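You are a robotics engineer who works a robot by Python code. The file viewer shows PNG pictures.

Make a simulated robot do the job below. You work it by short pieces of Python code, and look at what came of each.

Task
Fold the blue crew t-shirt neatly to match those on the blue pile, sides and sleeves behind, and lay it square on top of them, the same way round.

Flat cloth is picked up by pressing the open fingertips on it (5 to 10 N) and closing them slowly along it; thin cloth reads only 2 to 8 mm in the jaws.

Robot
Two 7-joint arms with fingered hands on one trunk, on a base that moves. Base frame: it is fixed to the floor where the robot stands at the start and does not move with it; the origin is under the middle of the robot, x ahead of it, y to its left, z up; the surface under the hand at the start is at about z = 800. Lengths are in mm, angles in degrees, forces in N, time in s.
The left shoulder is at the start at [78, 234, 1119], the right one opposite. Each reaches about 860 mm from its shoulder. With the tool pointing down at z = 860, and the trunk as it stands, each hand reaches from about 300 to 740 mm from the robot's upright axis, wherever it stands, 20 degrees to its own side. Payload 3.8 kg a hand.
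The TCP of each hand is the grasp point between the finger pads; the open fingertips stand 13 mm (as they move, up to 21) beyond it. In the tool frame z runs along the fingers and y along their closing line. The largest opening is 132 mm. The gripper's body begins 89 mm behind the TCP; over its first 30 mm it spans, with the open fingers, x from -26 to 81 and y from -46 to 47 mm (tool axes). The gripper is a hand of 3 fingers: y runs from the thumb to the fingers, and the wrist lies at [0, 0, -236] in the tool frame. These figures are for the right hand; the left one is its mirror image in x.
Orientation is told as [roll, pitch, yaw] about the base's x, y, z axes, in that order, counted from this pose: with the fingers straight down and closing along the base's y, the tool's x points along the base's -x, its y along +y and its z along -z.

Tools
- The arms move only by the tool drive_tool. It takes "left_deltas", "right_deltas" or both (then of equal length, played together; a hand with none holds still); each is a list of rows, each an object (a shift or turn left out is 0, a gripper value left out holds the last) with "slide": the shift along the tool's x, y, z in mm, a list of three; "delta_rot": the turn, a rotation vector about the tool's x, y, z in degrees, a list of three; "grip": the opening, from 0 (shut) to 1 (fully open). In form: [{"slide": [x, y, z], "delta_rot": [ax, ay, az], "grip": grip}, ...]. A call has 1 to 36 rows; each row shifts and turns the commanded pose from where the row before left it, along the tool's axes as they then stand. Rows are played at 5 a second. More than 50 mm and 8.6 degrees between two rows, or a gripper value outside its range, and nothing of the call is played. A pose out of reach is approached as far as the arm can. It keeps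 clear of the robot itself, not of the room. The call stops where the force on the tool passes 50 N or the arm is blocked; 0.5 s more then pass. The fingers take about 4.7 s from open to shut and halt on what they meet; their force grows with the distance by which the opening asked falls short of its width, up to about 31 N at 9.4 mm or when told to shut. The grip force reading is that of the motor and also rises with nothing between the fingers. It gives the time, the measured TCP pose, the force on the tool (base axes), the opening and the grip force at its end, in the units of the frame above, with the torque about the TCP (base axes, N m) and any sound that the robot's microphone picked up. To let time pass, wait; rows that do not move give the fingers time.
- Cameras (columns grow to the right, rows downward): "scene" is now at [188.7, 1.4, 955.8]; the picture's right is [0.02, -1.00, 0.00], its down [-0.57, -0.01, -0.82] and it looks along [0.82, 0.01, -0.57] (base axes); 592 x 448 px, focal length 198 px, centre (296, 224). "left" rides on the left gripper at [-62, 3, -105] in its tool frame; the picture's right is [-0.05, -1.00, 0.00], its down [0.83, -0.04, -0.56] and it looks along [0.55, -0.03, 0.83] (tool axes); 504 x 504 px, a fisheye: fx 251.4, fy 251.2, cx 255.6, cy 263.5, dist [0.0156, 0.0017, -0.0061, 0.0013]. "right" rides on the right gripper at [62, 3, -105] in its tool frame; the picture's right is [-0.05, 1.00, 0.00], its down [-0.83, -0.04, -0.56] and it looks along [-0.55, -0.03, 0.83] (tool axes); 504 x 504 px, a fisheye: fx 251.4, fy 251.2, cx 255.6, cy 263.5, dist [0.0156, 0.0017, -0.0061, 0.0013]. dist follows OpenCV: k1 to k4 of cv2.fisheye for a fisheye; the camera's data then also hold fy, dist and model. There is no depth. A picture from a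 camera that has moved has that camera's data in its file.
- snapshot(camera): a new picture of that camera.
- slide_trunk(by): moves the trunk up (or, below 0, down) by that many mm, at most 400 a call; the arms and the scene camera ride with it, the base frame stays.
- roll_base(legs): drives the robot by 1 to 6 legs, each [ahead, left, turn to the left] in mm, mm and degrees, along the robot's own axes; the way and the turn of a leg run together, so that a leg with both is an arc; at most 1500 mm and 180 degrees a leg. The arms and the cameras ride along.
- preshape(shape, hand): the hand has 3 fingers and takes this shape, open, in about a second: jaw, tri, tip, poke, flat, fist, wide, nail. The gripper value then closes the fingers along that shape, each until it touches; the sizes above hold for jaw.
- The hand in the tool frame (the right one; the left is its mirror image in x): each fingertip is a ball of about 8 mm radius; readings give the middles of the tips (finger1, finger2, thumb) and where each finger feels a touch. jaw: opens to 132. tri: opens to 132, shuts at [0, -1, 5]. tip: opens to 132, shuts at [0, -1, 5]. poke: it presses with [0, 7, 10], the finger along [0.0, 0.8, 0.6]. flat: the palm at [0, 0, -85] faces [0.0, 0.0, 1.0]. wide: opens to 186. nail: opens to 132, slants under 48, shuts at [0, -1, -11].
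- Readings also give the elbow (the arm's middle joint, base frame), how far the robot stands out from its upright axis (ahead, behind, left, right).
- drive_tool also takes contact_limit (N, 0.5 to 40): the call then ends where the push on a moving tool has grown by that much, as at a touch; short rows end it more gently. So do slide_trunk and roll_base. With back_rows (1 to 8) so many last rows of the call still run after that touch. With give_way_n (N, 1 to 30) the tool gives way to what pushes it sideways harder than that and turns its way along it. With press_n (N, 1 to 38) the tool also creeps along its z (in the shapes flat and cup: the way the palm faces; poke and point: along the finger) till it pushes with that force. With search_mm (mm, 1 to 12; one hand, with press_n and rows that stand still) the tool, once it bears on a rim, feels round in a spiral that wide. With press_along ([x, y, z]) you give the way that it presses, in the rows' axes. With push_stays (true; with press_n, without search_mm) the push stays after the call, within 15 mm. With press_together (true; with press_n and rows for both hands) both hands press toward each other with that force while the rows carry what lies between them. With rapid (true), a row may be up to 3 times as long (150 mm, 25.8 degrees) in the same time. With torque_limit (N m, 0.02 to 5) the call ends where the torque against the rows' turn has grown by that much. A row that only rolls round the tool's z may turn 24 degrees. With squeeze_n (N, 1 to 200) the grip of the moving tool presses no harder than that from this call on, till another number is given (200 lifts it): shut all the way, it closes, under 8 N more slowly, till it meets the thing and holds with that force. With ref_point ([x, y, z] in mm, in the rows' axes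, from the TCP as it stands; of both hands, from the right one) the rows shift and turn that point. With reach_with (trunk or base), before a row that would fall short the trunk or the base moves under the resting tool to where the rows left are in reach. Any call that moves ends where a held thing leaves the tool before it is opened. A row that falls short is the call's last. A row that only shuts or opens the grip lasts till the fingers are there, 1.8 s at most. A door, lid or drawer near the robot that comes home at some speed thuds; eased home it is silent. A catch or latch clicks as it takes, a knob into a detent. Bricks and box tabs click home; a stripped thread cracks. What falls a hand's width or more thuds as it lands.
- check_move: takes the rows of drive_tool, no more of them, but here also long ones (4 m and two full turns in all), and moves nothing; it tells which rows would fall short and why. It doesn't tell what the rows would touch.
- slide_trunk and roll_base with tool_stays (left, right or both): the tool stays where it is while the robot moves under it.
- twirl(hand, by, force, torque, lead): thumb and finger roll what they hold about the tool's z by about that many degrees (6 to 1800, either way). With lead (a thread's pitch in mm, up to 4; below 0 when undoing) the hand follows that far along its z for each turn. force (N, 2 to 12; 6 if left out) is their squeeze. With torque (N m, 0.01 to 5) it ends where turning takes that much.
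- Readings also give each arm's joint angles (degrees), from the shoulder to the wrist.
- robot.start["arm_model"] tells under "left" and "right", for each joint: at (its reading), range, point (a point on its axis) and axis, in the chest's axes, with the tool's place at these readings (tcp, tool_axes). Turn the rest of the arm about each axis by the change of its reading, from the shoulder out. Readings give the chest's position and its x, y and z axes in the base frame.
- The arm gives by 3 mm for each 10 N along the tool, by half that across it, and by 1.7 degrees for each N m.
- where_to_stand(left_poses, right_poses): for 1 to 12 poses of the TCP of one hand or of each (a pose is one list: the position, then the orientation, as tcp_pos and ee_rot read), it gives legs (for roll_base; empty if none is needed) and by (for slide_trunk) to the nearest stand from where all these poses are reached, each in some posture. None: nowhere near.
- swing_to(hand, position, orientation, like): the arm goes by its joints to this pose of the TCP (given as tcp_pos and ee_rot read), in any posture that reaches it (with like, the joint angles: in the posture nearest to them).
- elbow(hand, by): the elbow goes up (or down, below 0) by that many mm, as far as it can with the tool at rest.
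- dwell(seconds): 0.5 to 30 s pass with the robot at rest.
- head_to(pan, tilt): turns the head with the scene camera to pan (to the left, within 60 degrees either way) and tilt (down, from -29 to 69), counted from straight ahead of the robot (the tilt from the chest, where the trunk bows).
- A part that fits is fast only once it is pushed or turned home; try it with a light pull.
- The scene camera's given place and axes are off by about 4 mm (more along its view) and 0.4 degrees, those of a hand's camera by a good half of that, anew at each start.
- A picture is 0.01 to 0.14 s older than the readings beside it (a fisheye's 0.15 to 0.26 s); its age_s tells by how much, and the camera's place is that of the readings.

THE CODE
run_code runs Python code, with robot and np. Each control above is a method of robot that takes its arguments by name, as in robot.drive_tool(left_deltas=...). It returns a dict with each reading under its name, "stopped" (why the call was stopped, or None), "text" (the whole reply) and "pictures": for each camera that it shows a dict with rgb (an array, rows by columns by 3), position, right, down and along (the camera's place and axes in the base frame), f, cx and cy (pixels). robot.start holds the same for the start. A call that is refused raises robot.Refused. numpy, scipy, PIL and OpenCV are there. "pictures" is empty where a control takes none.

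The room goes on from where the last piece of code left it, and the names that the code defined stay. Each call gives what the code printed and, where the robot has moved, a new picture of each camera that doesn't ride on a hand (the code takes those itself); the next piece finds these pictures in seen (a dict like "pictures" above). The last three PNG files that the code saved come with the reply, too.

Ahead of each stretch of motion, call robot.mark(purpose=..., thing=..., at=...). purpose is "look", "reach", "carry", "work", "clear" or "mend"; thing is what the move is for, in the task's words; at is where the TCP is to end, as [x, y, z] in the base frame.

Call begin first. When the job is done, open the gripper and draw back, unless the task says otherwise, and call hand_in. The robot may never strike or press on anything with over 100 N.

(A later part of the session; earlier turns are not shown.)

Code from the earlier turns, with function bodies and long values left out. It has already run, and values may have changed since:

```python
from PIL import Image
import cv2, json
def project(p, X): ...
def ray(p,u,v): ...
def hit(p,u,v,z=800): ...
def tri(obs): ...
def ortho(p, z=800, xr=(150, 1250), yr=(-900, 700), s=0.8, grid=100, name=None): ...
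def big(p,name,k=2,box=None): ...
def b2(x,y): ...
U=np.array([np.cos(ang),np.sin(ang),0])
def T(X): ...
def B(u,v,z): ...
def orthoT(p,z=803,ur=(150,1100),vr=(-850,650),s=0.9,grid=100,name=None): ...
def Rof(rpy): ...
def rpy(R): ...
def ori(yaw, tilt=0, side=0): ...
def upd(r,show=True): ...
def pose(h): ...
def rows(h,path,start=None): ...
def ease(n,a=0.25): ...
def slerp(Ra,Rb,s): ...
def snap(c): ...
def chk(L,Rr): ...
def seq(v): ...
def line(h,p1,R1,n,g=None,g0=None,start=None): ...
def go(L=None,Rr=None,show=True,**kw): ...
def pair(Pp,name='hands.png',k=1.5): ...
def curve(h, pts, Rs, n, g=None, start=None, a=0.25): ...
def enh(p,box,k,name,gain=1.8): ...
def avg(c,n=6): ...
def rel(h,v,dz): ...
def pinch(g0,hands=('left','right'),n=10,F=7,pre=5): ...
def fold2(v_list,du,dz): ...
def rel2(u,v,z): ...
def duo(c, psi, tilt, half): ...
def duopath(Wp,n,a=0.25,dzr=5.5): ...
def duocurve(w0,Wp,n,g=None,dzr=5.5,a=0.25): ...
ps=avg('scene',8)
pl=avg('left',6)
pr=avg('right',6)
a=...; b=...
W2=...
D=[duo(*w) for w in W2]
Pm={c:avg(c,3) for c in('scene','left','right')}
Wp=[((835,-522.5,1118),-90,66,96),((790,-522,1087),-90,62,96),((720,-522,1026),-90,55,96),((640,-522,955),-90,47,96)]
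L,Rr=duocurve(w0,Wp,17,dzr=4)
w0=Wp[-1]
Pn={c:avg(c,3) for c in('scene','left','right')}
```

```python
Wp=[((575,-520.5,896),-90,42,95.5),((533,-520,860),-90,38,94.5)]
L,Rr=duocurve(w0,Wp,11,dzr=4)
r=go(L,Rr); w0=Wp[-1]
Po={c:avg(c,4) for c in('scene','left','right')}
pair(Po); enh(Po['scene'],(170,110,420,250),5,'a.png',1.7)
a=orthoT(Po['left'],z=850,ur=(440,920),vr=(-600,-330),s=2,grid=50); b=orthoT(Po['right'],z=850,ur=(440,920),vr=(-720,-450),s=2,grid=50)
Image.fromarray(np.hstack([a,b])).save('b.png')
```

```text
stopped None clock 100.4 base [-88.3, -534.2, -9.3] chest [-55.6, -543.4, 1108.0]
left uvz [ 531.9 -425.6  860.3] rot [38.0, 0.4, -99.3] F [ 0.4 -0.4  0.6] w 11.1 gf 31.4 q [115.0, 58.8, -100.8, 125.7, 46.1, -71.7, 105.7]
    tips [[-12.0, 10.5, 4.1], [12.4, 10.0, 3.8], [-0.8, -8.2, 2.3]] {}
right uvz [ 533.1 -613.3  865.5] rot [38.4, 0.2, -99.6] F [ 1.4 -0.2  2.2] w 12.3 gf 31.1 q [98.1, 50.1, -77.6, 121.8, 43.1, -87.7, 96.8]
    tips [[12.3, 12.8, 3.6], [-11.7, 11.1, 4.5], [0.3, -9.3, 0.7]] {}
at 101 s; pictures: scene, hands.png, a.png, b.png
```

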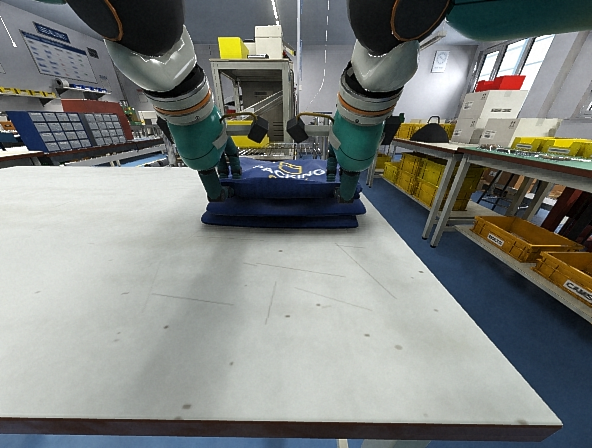

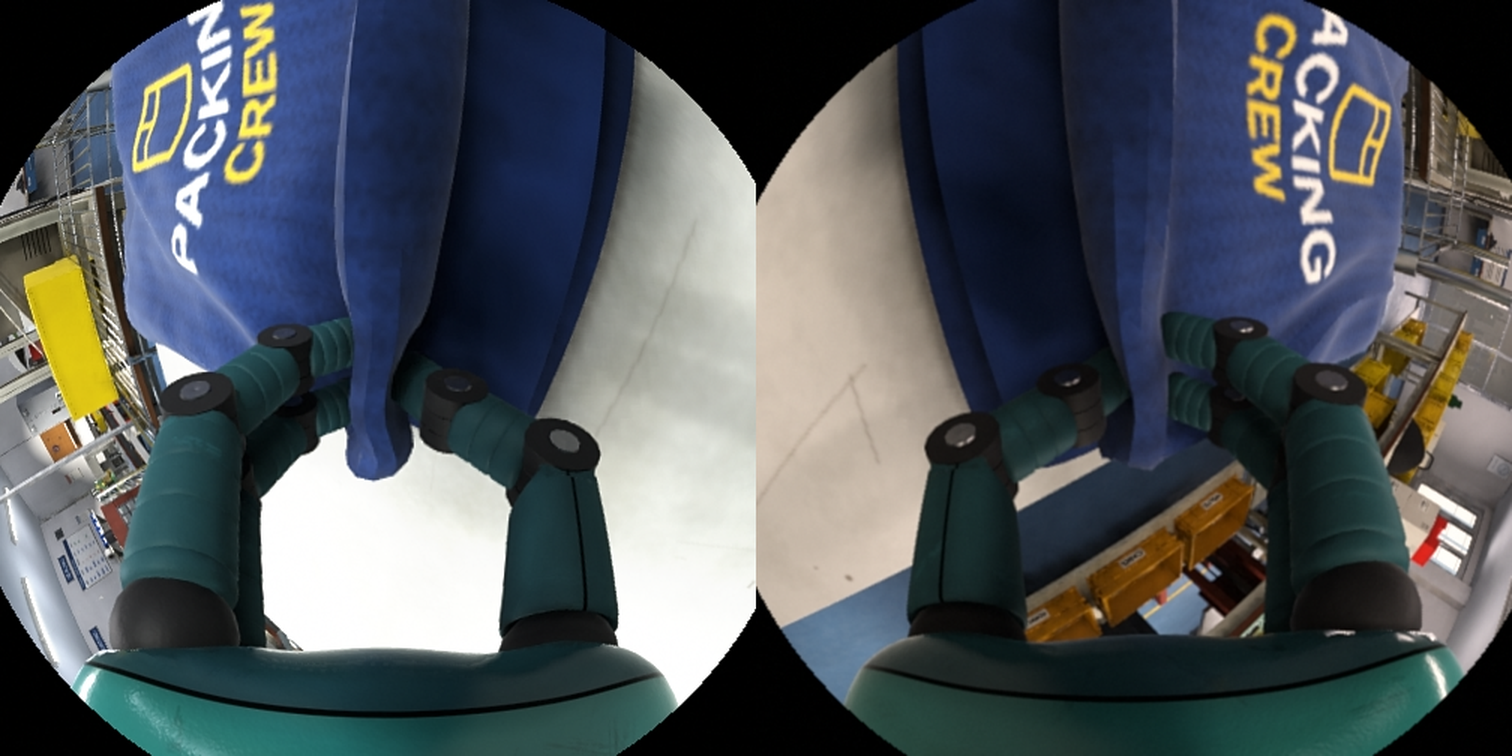

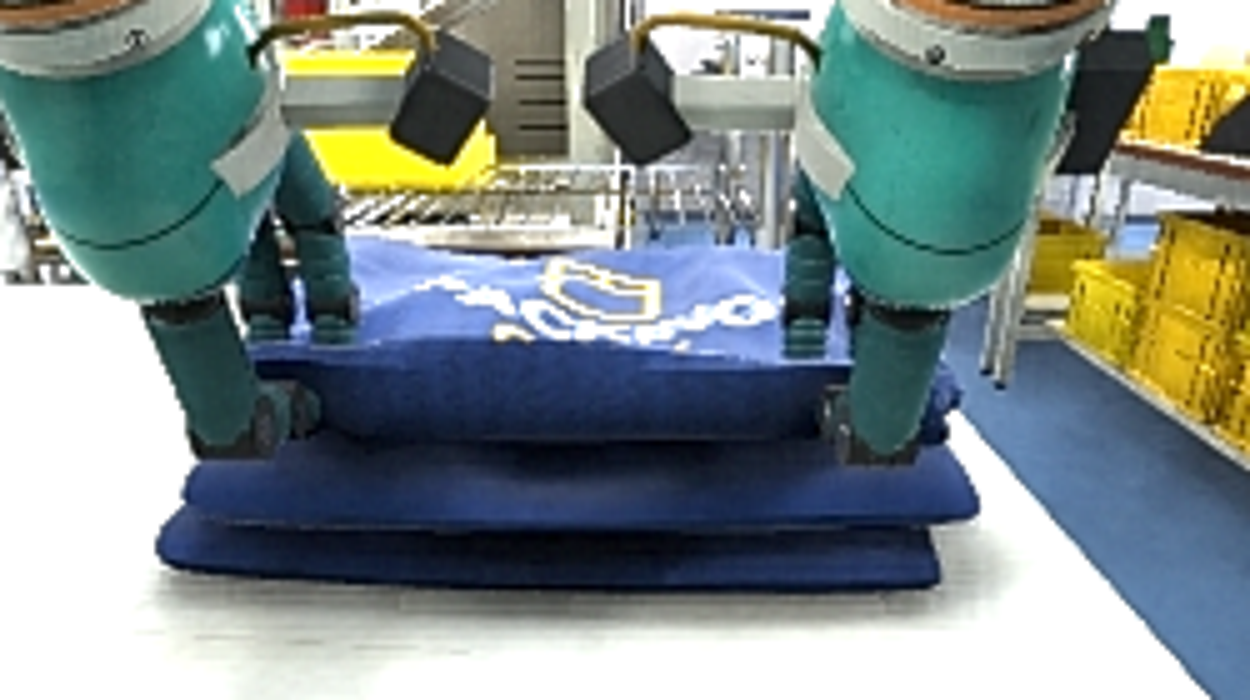

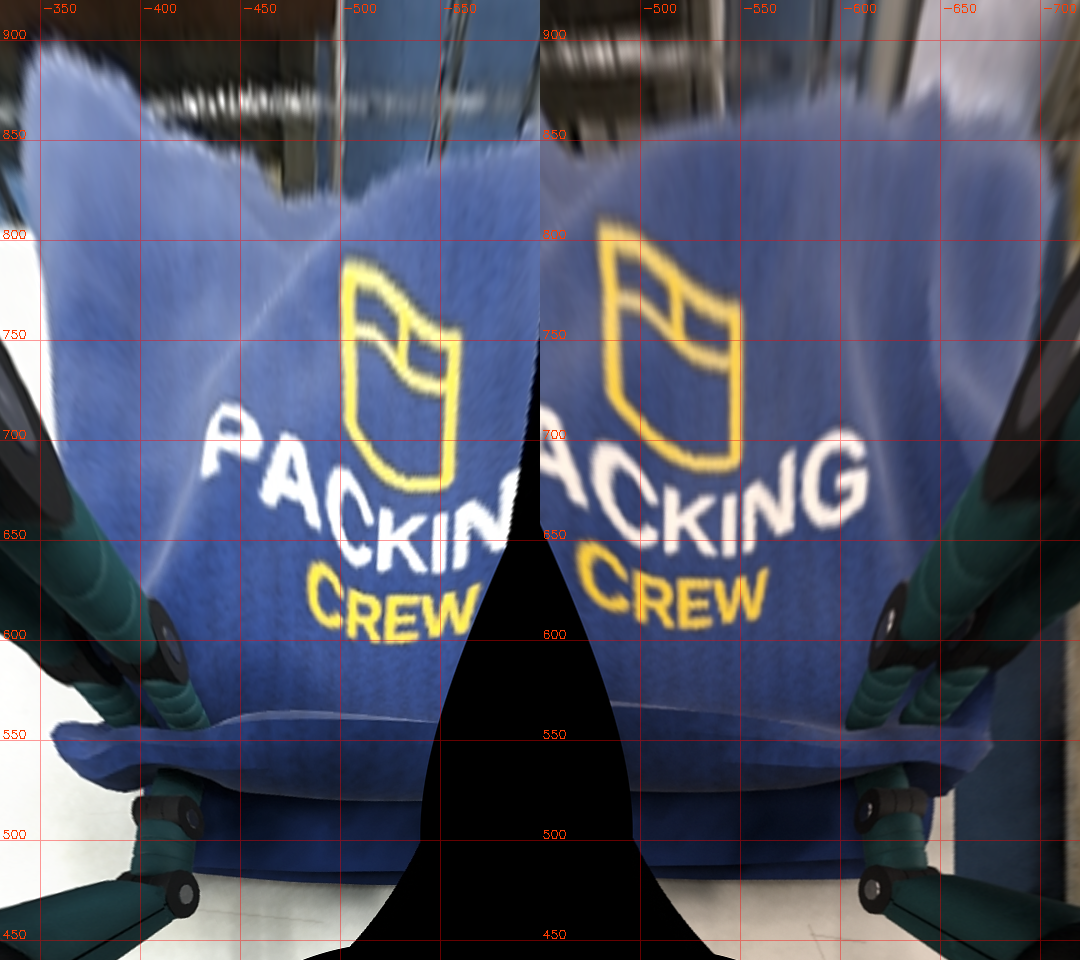

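```python
def o2px(p,col,row,z,ur,vr,s):
    u,v,_=project(p,B(ur[1]-row/s,vr[1]-col/s,z)); return float(u),float(v)
pts={'box top left':((343,258),(598-540,220)),'box top right':((461,328),(742-540,298)),'box bottom right':((452,490),(738-540,470)),'W bottom':((463,635),(752-540,622))}
for k,(a,b) in pts.items():
    X,res=tri([(Po['left'],*o2px(Po['left'],*a,850,(440,920),(-600,-330),2)),(Po['right'],*o2px(Po['right'],*b,850,(440,920),(-720,-450),2))]); print(k,T(X),np.round(res,1))
s=Po['scene']
print('pile corners now',T(hit(s,207,208.5,834.3)),T(hit(s,365.6,212,831.4)),T(hit(s,201.5,218.5,815.3)),T(hit(s,358,225,813.2)))
print('before',T(hit(ps,207.5,208.3,834.3)),T(hit(ps,365.3,210,831.4)),T(hit(ps,202,218.5,815.3)),T(hit(ps,358,223,813.2)))
a=ps['rgb'][195:235,195:375]; b=s['rgb'][195:235,195:375]
Image.fromarray(np.clip(np.vstack([a,b])*1.7,0,255).astype('u1')).resize((1260,560),Image.BICUBIC).save('a.png')
```

```text
box top left [ 717.1 -498.6  874.4] [2.4 2.4]
box top right [ 718.8 -551.   864.7] [2.2 2.2]
box bottom right [ 655.4 -549.3  861.4] [2. 2.]
W bottom [ 592.6 -555.5  859.4] [1.8 1.8]
pile corners now [ 504.1 -392.1  834.3] [ 497.4 -659.1  831.4] [ 504.2 -378.5  815.3] [ 485.4 -645.8  813.2]
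before [ 502.1 -394.   834.3] [ 502.8 -660.   831.4] [ 501.7 -380.6  815.3] [ 490.2 -646.9  813.2]
at 101 s; pictures: a.png
```

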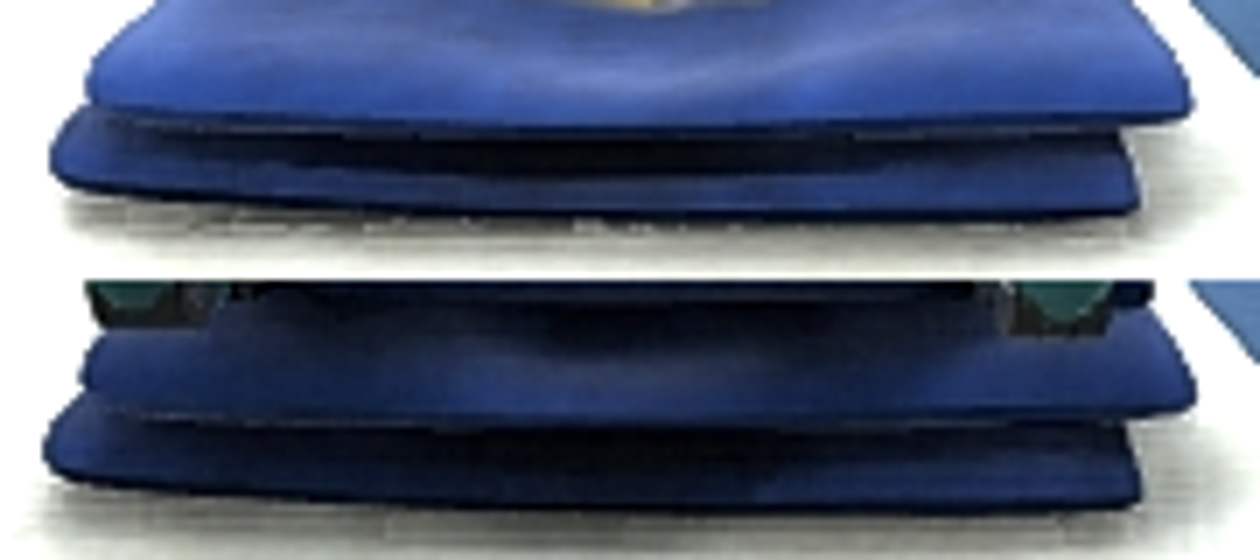

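```python
def seqrel(v,dz,du):
    o=[(B(531+du,v,864+dz),ori(-90,37),0.0),(B(527+du,v,865+dz),ori(-90,36),0.0),(B(524+du,v,865+dz),ori(-90,35),0.0),
       (B(524+du,v,867+dz),ori(-90,35),0.14),(B(524+du,v,870+dz),ori(-90,35),0.2),(B(524+du,v,872+dz),ori(-90,35),0.26),(B(523+du,v,875+dz),ori(-90,35),0.32)]
    p=o[-1][0]; back=-ori(-90,35)[:,2]
    for d in (6,16,30,46,60,70): o.append((p+back*d,ori(-90,35),0.38))
    return o
robot.mark(purpose='clear',thing='blue crew t-shirt',at=list(B(483,-426,932)))
L=seqrel(-426,0,0); Rr=seqrel(-613.5,6,-1)
chk(L,Rr)
r=go(L,Rr)
Pp={c:avg(c,4) for c in('scene','left','right')}
pair(Pp); enh(Pp['scene'],(170,110,420,250),5,'a.png',1.7)
```

```text
every row is in reach
left fingertips at the last pose, as now bent (base frame): [[417.0, -512.0, 935.0], [420.0, -488.0, 934.0], [402.0, -497.0, 925.0]]
right fingertips at the last pose, as now bent (base frame): [[390.0, -674.0, 941.0], [385.0, -697.0, 940.0], [369.0, -683.0, 931.0]]
stopped None clock 103.6 base [-88.3, -534.2, -9.3] chest [-55.3, -543.5, 1108.1]
left uvz [ 483.6 -425.4  931.8] rot [34.9, -0.1, -99.7] F [-0.2 -0.3 -1. ] w 49.8 gf 0.1 q [124.4, 64.8, -95.8, 135.2, 61.2, -75.9, 104.0]
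    tips [[-13.4, 32.6, 5.8], [12.6, 31.6, 4.9], [0.7, -34.2, 3.2]] {}
right uvz [ 481.9 -613.9  937. ] rot [34.8, -0.2, -99.5] F [ 0.3 -0.2 -0.3] w 48.0 gf 0.0 q [105.6, 52.6, -70.7, 130.4, 59.0, -96.4, 99.6]
    tips [[11.4, 33.3, 5.6], [-12.5, 33.2, 6.0], [0.5, -34.2, 4.7]] {}
at 104 s; pictures: scene, hands.png, a.png
```

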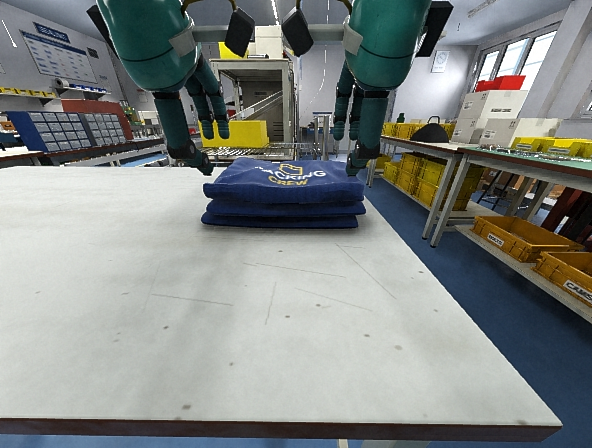

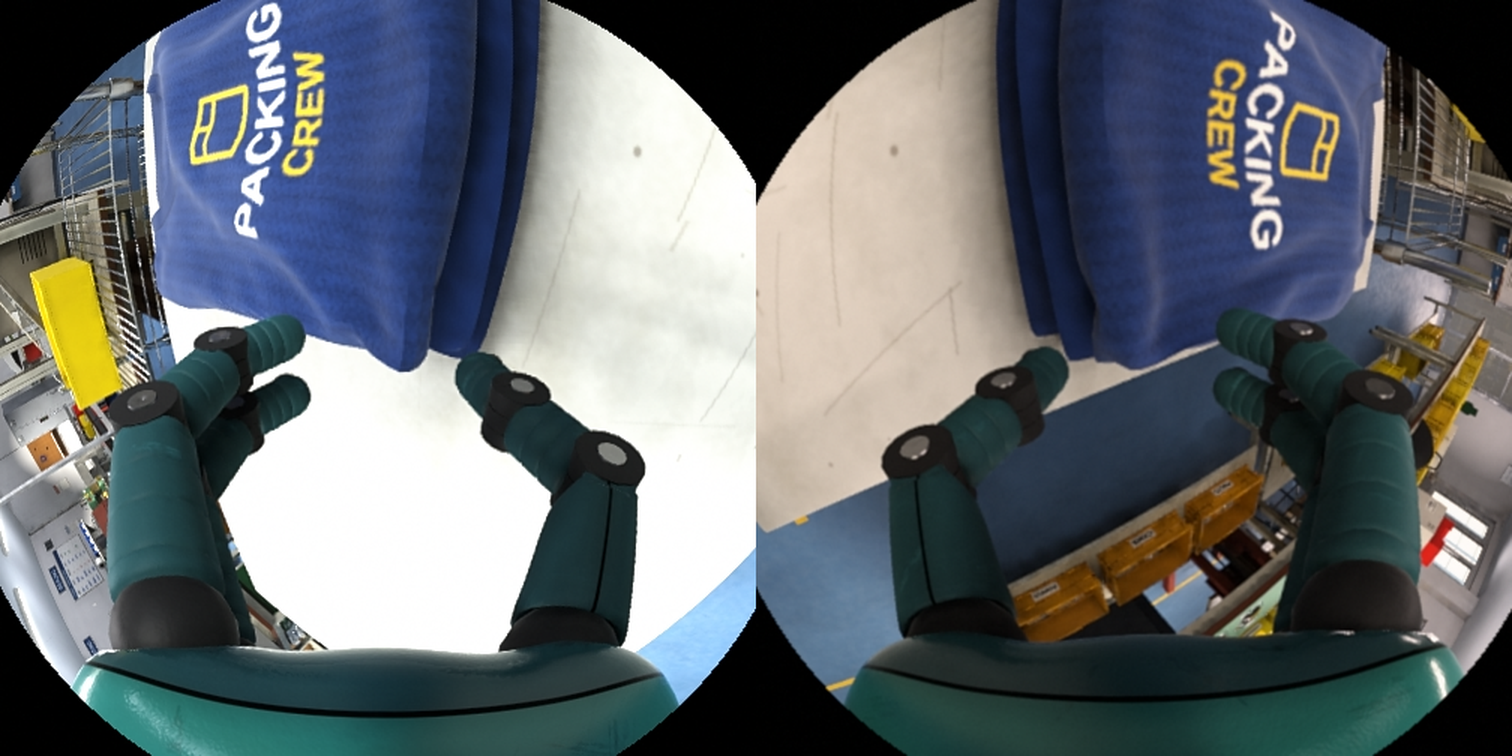

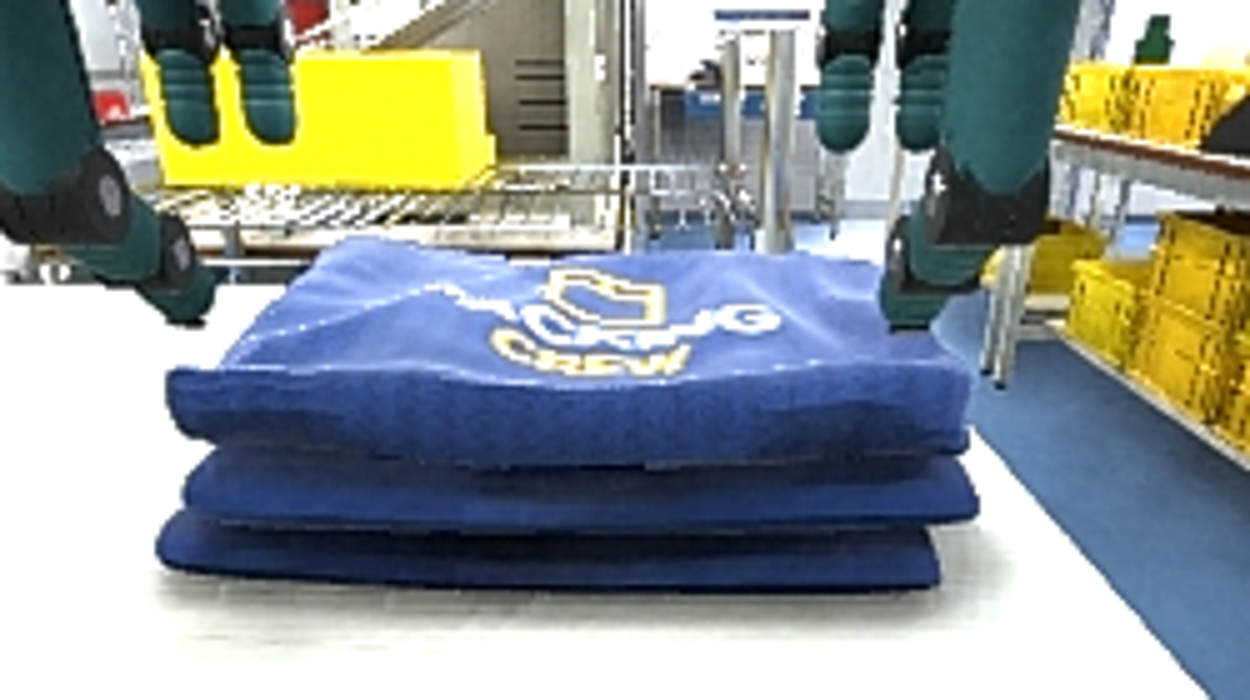

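```python
robot.mark(purpose='clear',thing='blue crew t-shirt on the blue pile',at=list(B(640,-426,1130)))
L=curve('left',[B(520,-426,1030),B(640,-426,1130)],[ori(-90,30),ori(-90,22)],11,0.7)
Rr=curve('right',[B(520,-618,1034),B(640,-622,1134)],[ori(-90,30),ori(-90,22)],11,0.7)
chk(L,Rr)
r=go(L,Rr)
Pq={c:avg(c,6) for c in('scene','left','right')}
pair(Pq)
a=orthoT(Pq['left'],z=858,ur=(440,920),vr=(-720,-330),s=1.9,grid=50); b=orthoT(Pq['right'],z=858,ur=(440,920),vr=(-720,-330),s=1.9,grid=50)
Image.fromarray(np.hstack([a,b])).save('b.png')
enh(Pq['scene'],(170,130,420,250),5,'a.png',1.6)
```

```text
every row is in reach
left fingertips at the last pose, as now bent (base frame): [[592.0, -540.0, 1138.0], [595.0, -516.0, 1138.0], [533.0, -518.0, 1114.0]]
right fingertips at the last pose, as now bent (base frame): [[565.0, -711.0, 1142.0], [561.0, -734.0, 1141.0], [502.0, -712.0, 1116.0]]
stopped None clock 106.2 base [-88.3, -534.2, -9.3] chest [-55.2, -543.5, 1107.6]
left uvz [ 640.2 -424.4 1130.7] rot [22.1, -0.1, -99.2] F [ 0.2 -0.2 -0.7] w 88.8 gf 0.0 q [137.3, 52.4, -86.3, 72.3, 99.1, -87.0, 49.6]
    tips [[-12.2, 54.1, 5.8], [11.9, 54.1, 5.5], [-0.3, -55.0, 3.5]] {}
right uvz [ 640.6 -621.1 1134. ] rot [21.9, 0.2, -99.4] F [ 0.1  0.2 -0.4] w 92.7 gf 0.1 q [126.1, 43.1, -61.6, 67.7, 81.7, -100.7, 51.7]
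    tips [[12.9, 54.1, 6.3], [-11.9, 54.4, 6.5], [0.2, -56.0, 5.0]] {}
at 106 s; pictures: scene, hands.png, b.png, a.png
```

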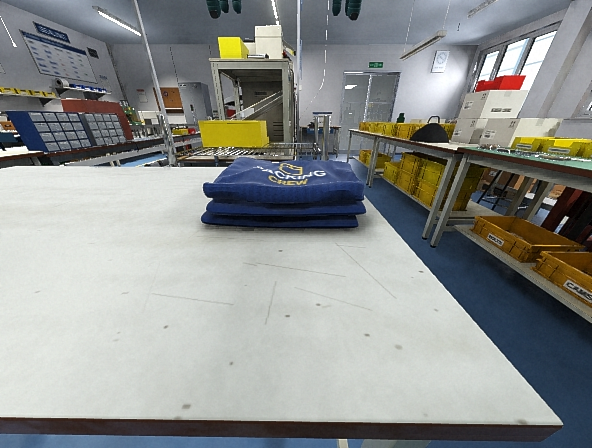

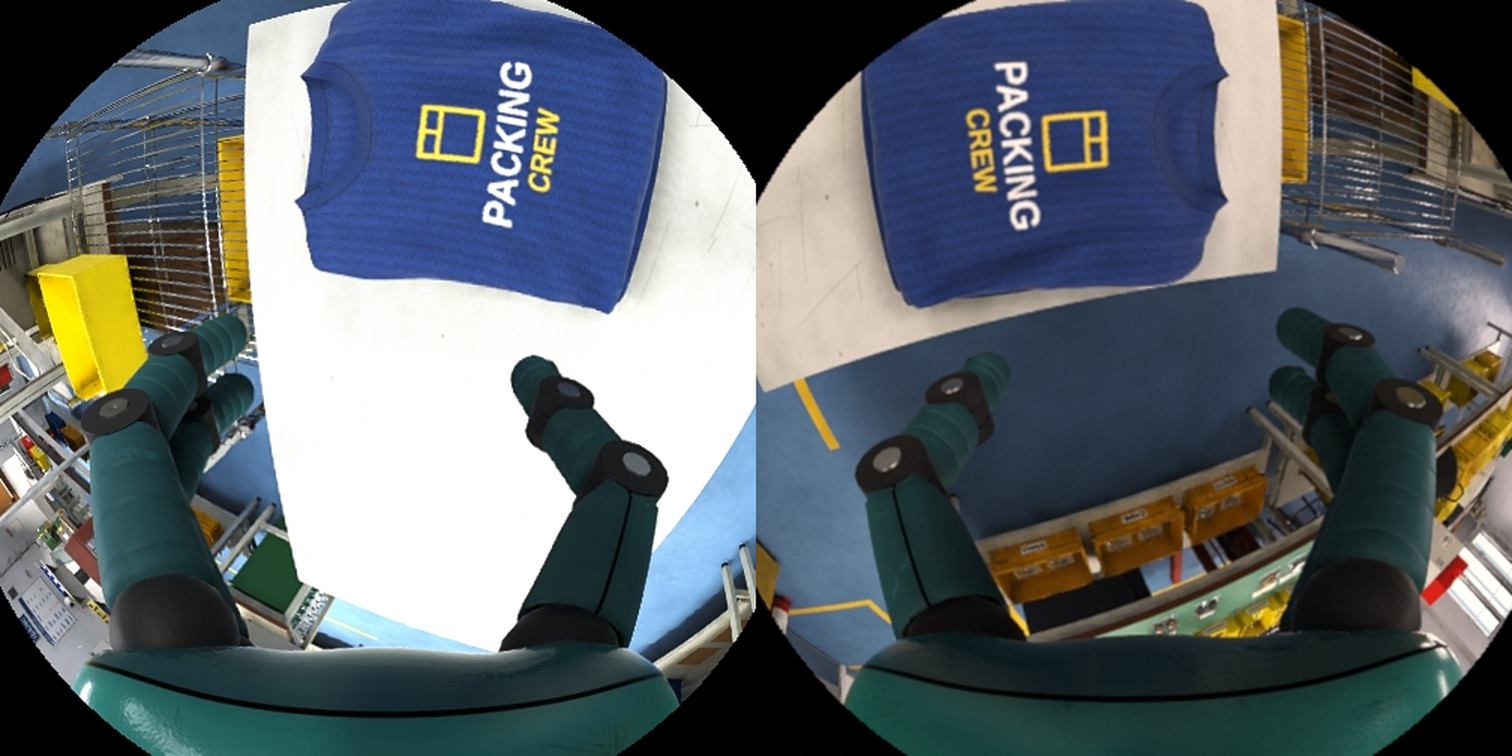

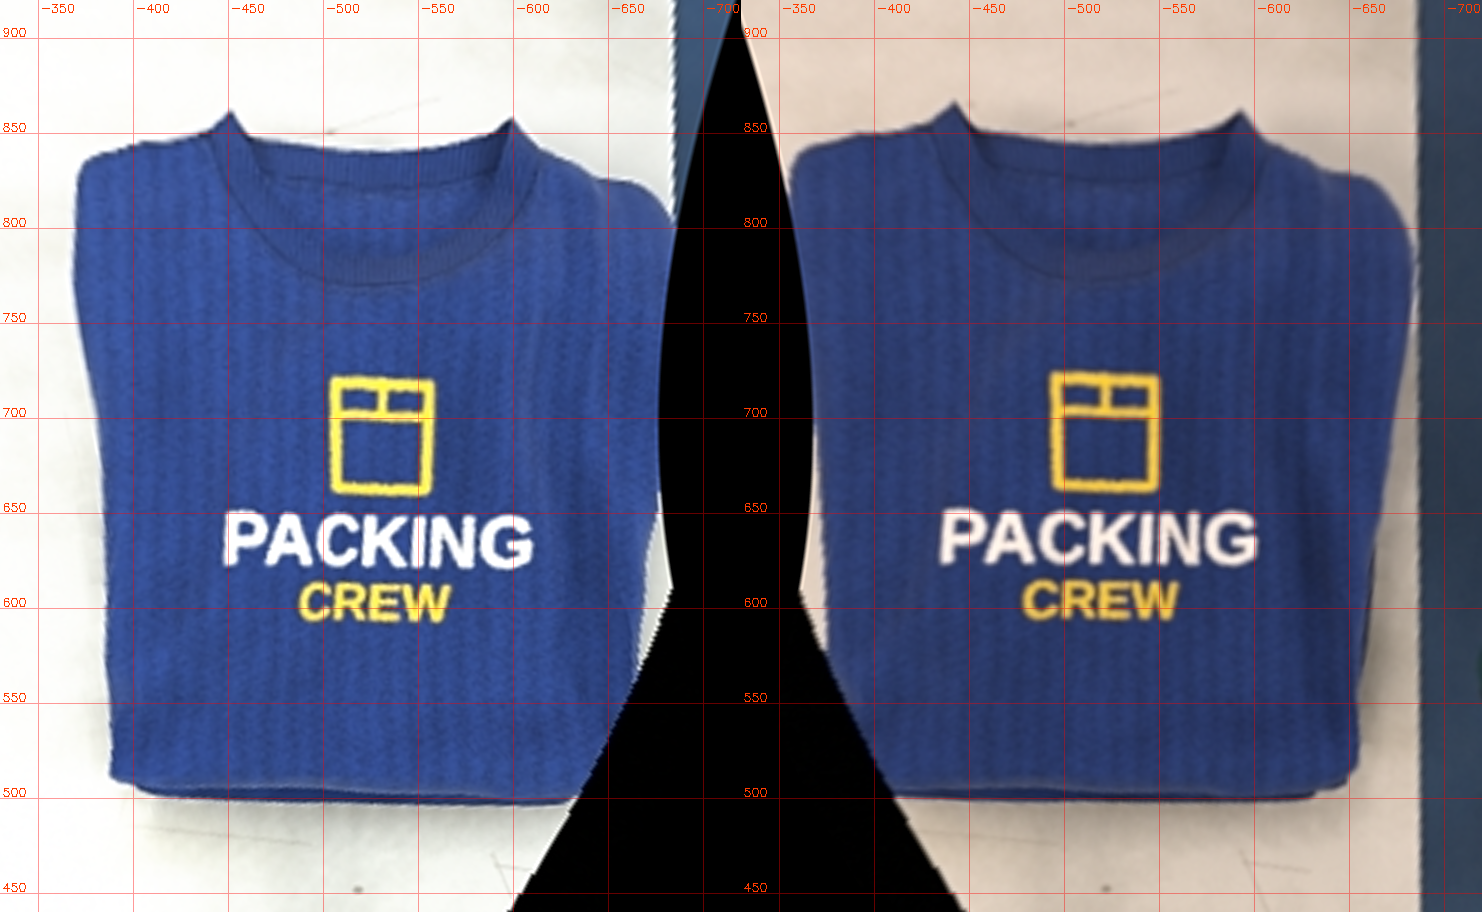

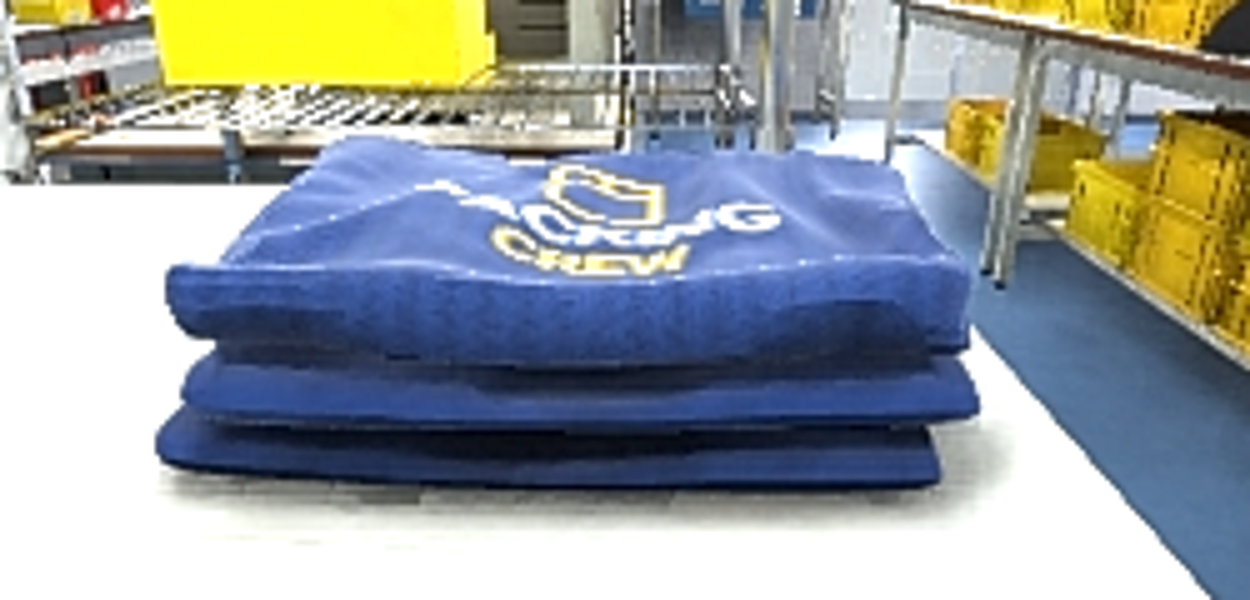

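```python
s=Pq['scene']; ur=(440,920); vr=(-720,-330)
def lp_(c,r_): return o2px(Pq['left'],c,r_,858,ur,vr,1.9)
def rp_(c,r_): return o2px(Pq['right'],c-741,r_,858,ur,vr,1.9)
for k,(a,b,c) in {'box top left':((331,376),(1051,371),(170+553/5,130+166/5)),'box top right':((434,380),(1159,375),(170+664/5,130+187/5)),'box bottom right':((431,495),(1158,492),(170+662/5,130+225/5))}.items():
    print(k,'L',T(tri([(s,*c),(Pq['left'],*lp_(*a))])[0]),'R',T(tri([(s,*c),(Pq['right'],*rp_(*b))])[0]))
# silhouettes seen from above, laid at several heights, drawn into the scene picture
def outline(p,z):
    im=orthoT(p,z=z,ur=(470,900),vr=(-720,-330),s=2,grid=0).astype(int)
    m=((im[...,2]-im[...,0])>28)&(im[...,2]>1.55*im[...,1]-10)
    return m
k=6; box=(180,140,400,240)
base=np.array(Image.fromarray(np.clip(s['rgb'][box[1]:box[3],box[0]:box[2]]*1.4,0,255).astype('u1')).resize((220*k,100*k),Image.BICUBIC))
edgeL=[(110,770),(105,620),(100,450),(85,360),(73,270),(78,170),(130,145)]
edgeR=[(1358,760),(1362,640),(1375,520),(1395,400),(1410,290),(1405,225),(1375,180)]
for z,col in((850,(255,0,0)),(865,(0,200,0))):
    PL=[hit(Pq['left'],*lp_(*e),z) for e in edgeL]; PR=[hit(Pq['right'],*rp_(*e),z) for e in edgeR]
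    print(z,'left',[tuple(T(x)[:2].round()) for x in PL]); print(z,'right',[tuple(T(x)[:2].round()) for x in PR])
    for Q in(PL,PR):
        u,v,_=project(s,np.array(Q)); cv2.polylines(base,[np.stack([(u-box[0])*k,(v-box[1])*k],1).astype('i4')],False,col,1)
Image.fromarray(base).save('a.png')
old=np.array(Image.fromarray(np.clip(Pm['scene']['rgb'][box[1]:box[3],box[0]:box[2]]*1.4,0,255).astype('u1')).resize((220*k,100*k),Image.BICUBIC))
Image.fromarray(old).save('b.png')
print('pile far corners',T(hit(Pm['scene'],244,168.3,832)),T(hit(Pm['scene'],333.3,167.8,832)))
```

```text
box top left L [ 719.  -503.1  867.6] R [ 721.6 -498.5  867.5]
box top right L [ 720.5 -559.2  856.5] R [ 722.9 -554.8  856.3]
box bottom right L [ 660.4 -557.6  851.9] R [ 661.9 -553.3  851.7]
850 left [(np.float64(513.0), np.float64(-386.0)), (np.float64(594.0), np.float64(-383.0)), (np.float64(685.0), np.float64(-380.0)), (np.float64(733.0), np.float64(-372.0)), (np.float64(782.0), np.float64(-366.0)), (np.float64(835.0), np.float64(-369.0)), (np.float64(849.0), np.float64(-396.0))]
850 right [(np.float64(518.0), np.float64(-657.0)), (np.float64(583.0), np.float64(-659.0)), (np.float64(647.0), np.float64(-666.0)), (np.float64(712.0), np.float64(-677.0)), (np.float64(771.0), np.float64(-685.0)), (np.float64(806.0), np.float64(-682.0)), (np.float64(830.0), np.float64(-666.0))]
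865 left [(np.float64(516.0), np.float64(-390.0)), (np.float64(594.0), np.float64(-387.0)), (np.float64(682.0), np.float64(-385.0)), (np.float64(728.0), np.float64(-377.0)), (np.float64(775.0), np.float64(-371.0)), (np.float64(826.0), np.float64(-373.0)), (np.float64(839.0), np.float64(-400.0))]
865 right [(np.float64(522.0), np.float64(-653.0)), (np.float64(584.0), np.float64(-655.0)), (np.float64(646.0), np.float64(-662.0)), (np.float64(708.0), np.float64(-672.0)), (np.float64(764.0), np.float64(-680.0)), (np.float64(798.0), np.float64(-677.0)), (np.float64(821.0), np.float64(-662.0))]
pile far corners [ 819.4 -380.1  832. ] [ 827.8 -658.3  832. ]
at 106 s; pictures: a.png, b.png
```

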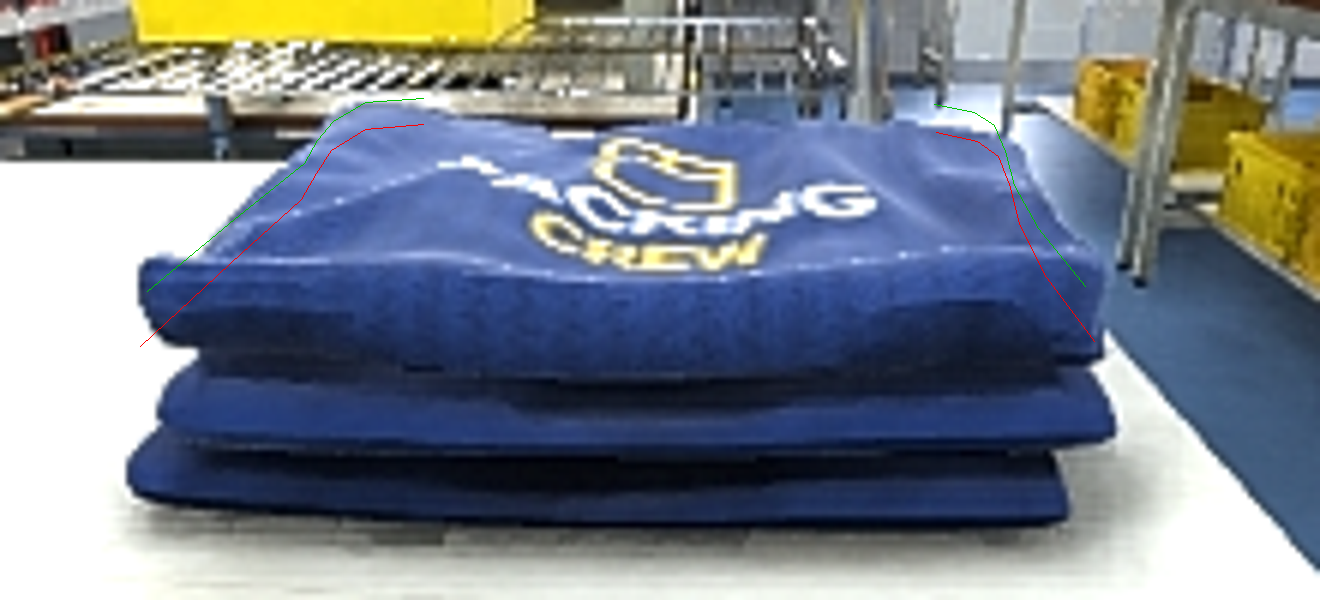

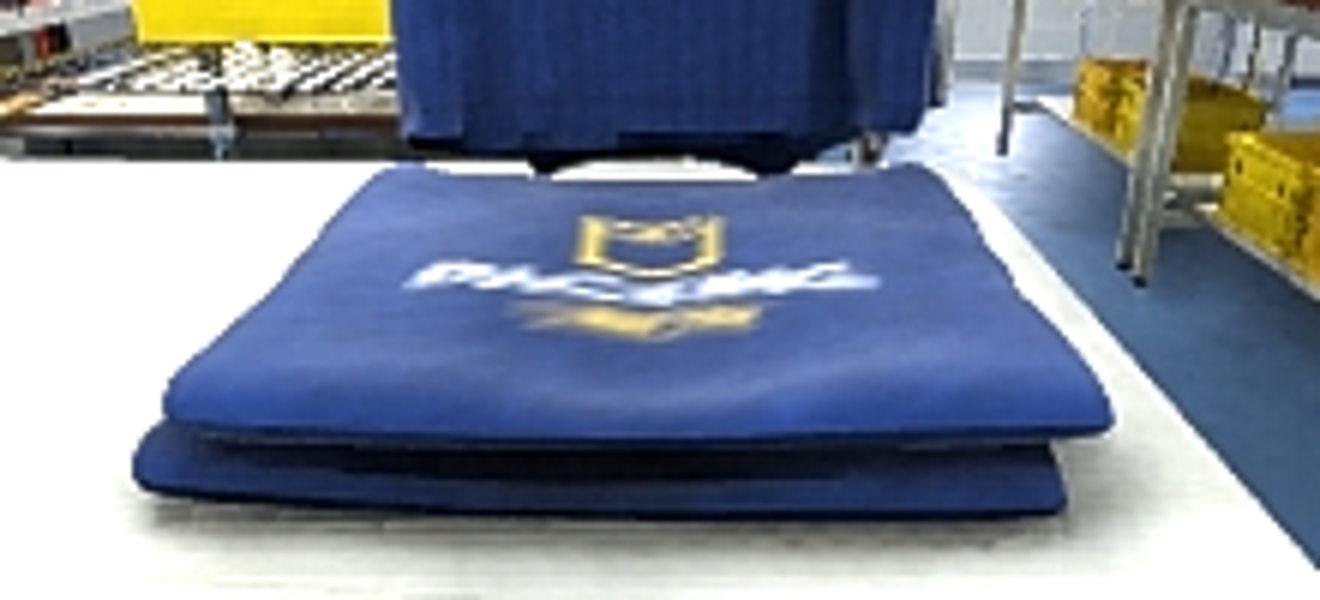

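```python
RL=ori(-84,26); RRr=ori(-96,24)
L=curve('left',[B(735,-350,1010),B(780,-331,910),B(785,-332,856)],[ori(-88,25),RL,RL],19,0.09)
Rr=curve('right',[B(725,-700,1012),B(762,-722,914),B(767,-720,859)],[ori(-92,24),RRr,RRr],19,0.09)
chk(L+[(B(785,-374,856),RL)],Rr+[(B(767,-672,859),RRr)])
```

```text
every row is in reach
left fingertips at the last pose, as now bent (base frame): [[764.0, -512.0, 874.0], [765.0, -488.0, 874.0], [665.0, -495.0, 828.0]]
right fingertips at the last pose, as now bent (base frame): [[700.0, -791.0, 876.0], [694.0, -814.0, 875.0], [600.0, -775.0, 833.0]]
at 106 s; pictures: scene
```

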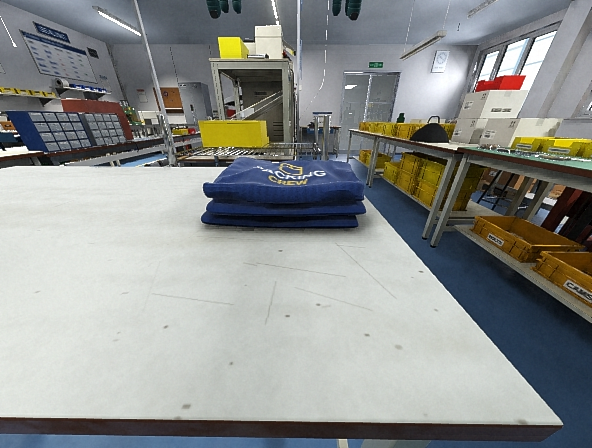

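```python
robot.mark(purpose='reach',thing='blue crew t-shirt: its shoulders, to square them with the pile',at=list(B(785,-332,856)))
r=go(L,Rr)
Pr={c:avg(c,4) for c in('scene','left','right')}
pair(Pr); enh(Pr['scene'],(170,110,420,250),5,'a.png',1.6)
```

```text
stopped None clock 110.2 base [-88.3, -534.2, -9.3] chest [-54.8, -543.5, 1107.5]
left uvz [ 784.8 -332.4  854.4] rot [25.8, -2.9, -94.1] F [-0.4 -0.2 -0.7] w 11.1 gf 0.0 q [107.8, 39.2, -88.7, 39.3, 91.4, -56.6, 32.2]
    tips [[-11.5, 13.8, 5.7], [12.1, 12.2, 4.5], [0.8, -15.5, 4.1]] {}
right uvz [ 767.6 -720.7  859.2] rot [24.2, 2.0, -104.8] F [ 0.3  0.1 -0.1] w 10.8 gf 0.1 q [101.2, 37.8, -66.0, 46.3, 69.4, -68.6, 38.2]
    tips [[12.0, 12.4, 4.8], [-11.6, 14.4, 4.5], [-0.1, -15.2, 3.9]] {}
at 110 s; pictures: scene, hands.png, a.png
```

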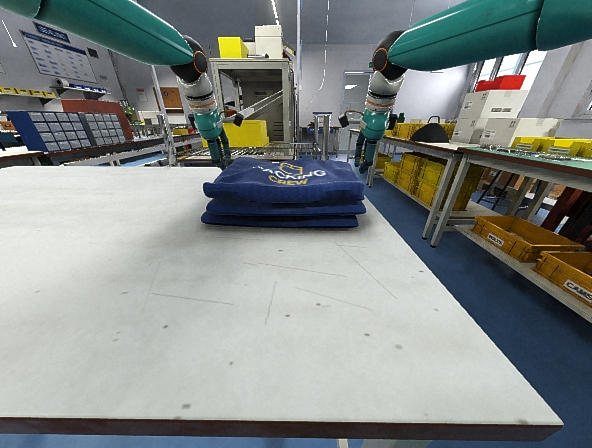

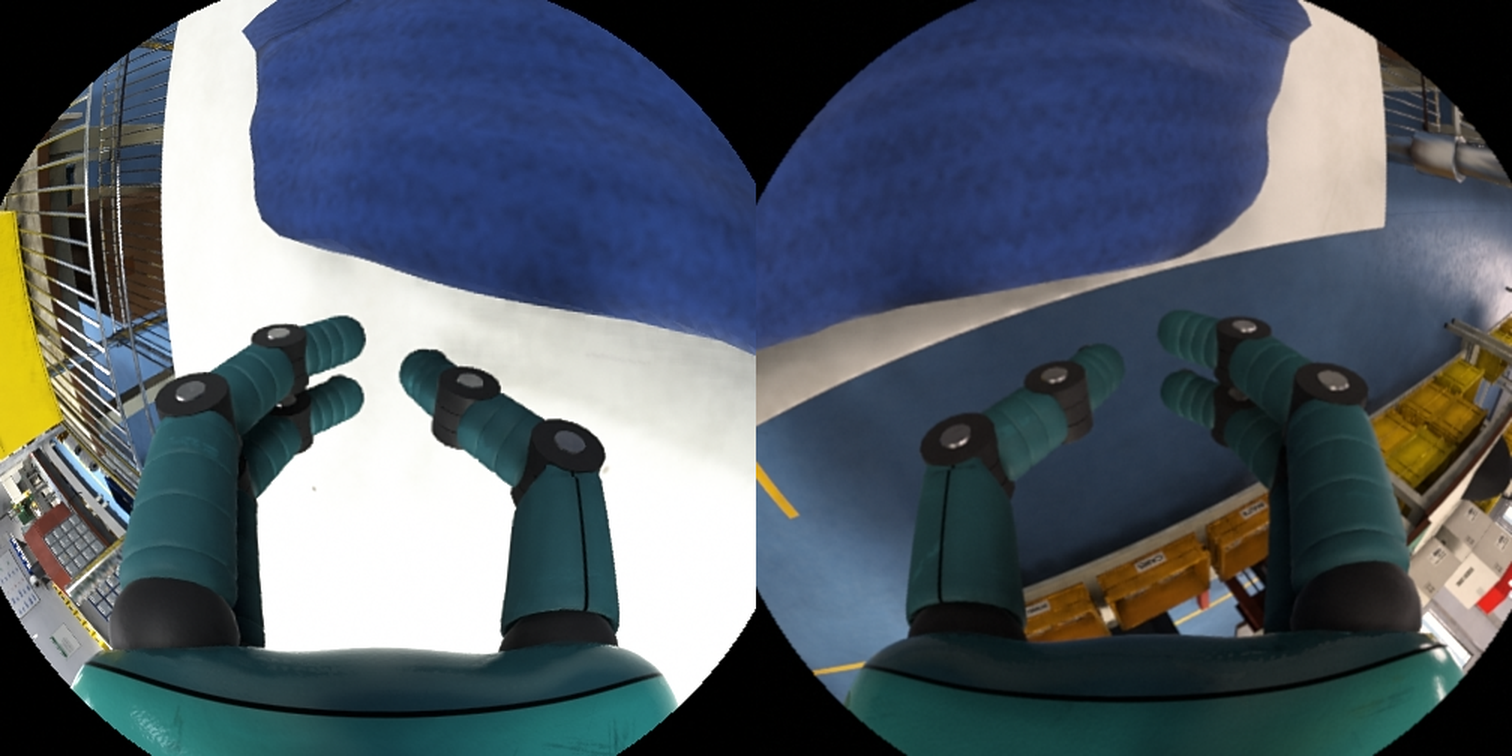

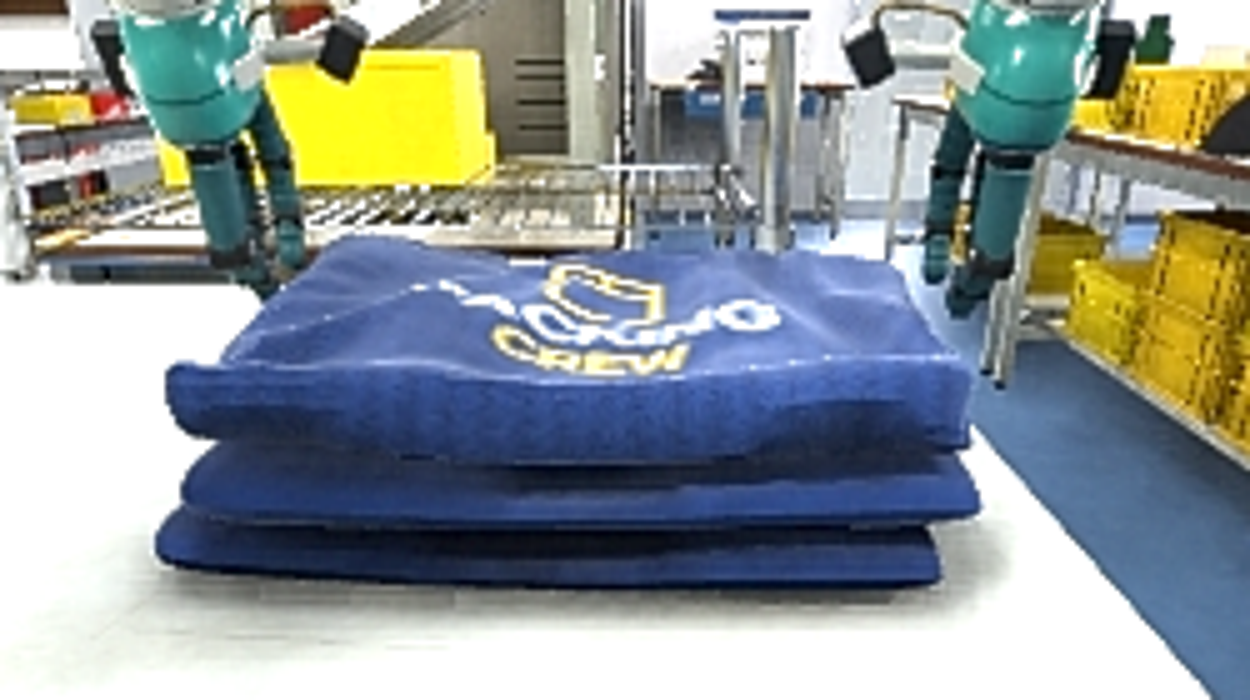

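```python
robot.mark(purpose='work',thing='blue crew t-shirt: square its shoulders with the pile',at=list(B(785,-374,854)))
r=go(line('left',B(785,-374,854),RL,10),line('right',B(767,-672,856),RRr,10),contact_limit=4)
Ps={c:avg(c,4) for c in('scene','left','right')}
pair(Ps); enh(Ps['scene'],(170,110,420,250),5,'a.png',1.6)
```

```text
stopped None clock 112.9 base [-88.3, -534.2, -9.3] chest [-55.1, -543.5, 1107.9]
left uvz [ 784.7 -373.4  854.7] rot [25.9, -2.3, -94.1] F [-0.3  0.6 -0.2] w 11.1 gf 0.1 q [108.9, 34.1, -88.7, 36.8, 89.4, -57.8, 35.4]
    tips [[-11.5, 13.8, 5.7], [12.1, 12.2, 4.5], [0.8, -15.5, 4.1]] {}
right uvz [ 767.1 -672.8  856.7] rot [23.7, 2.5, -104.8] F [ 0.5 -1.6  0.2] w 10.8 gf 0.1 q [103.7, 31.4, -68.1, 41.0, 70.3, -68.3, 40.2]
    tips [[11.4, 14.0, 5.0], [-11.6, 14.4, 4.5], [-0.1, -15.2, 3.9]] {}
at 114 s; pictures: scene, hands.png, a.png
```

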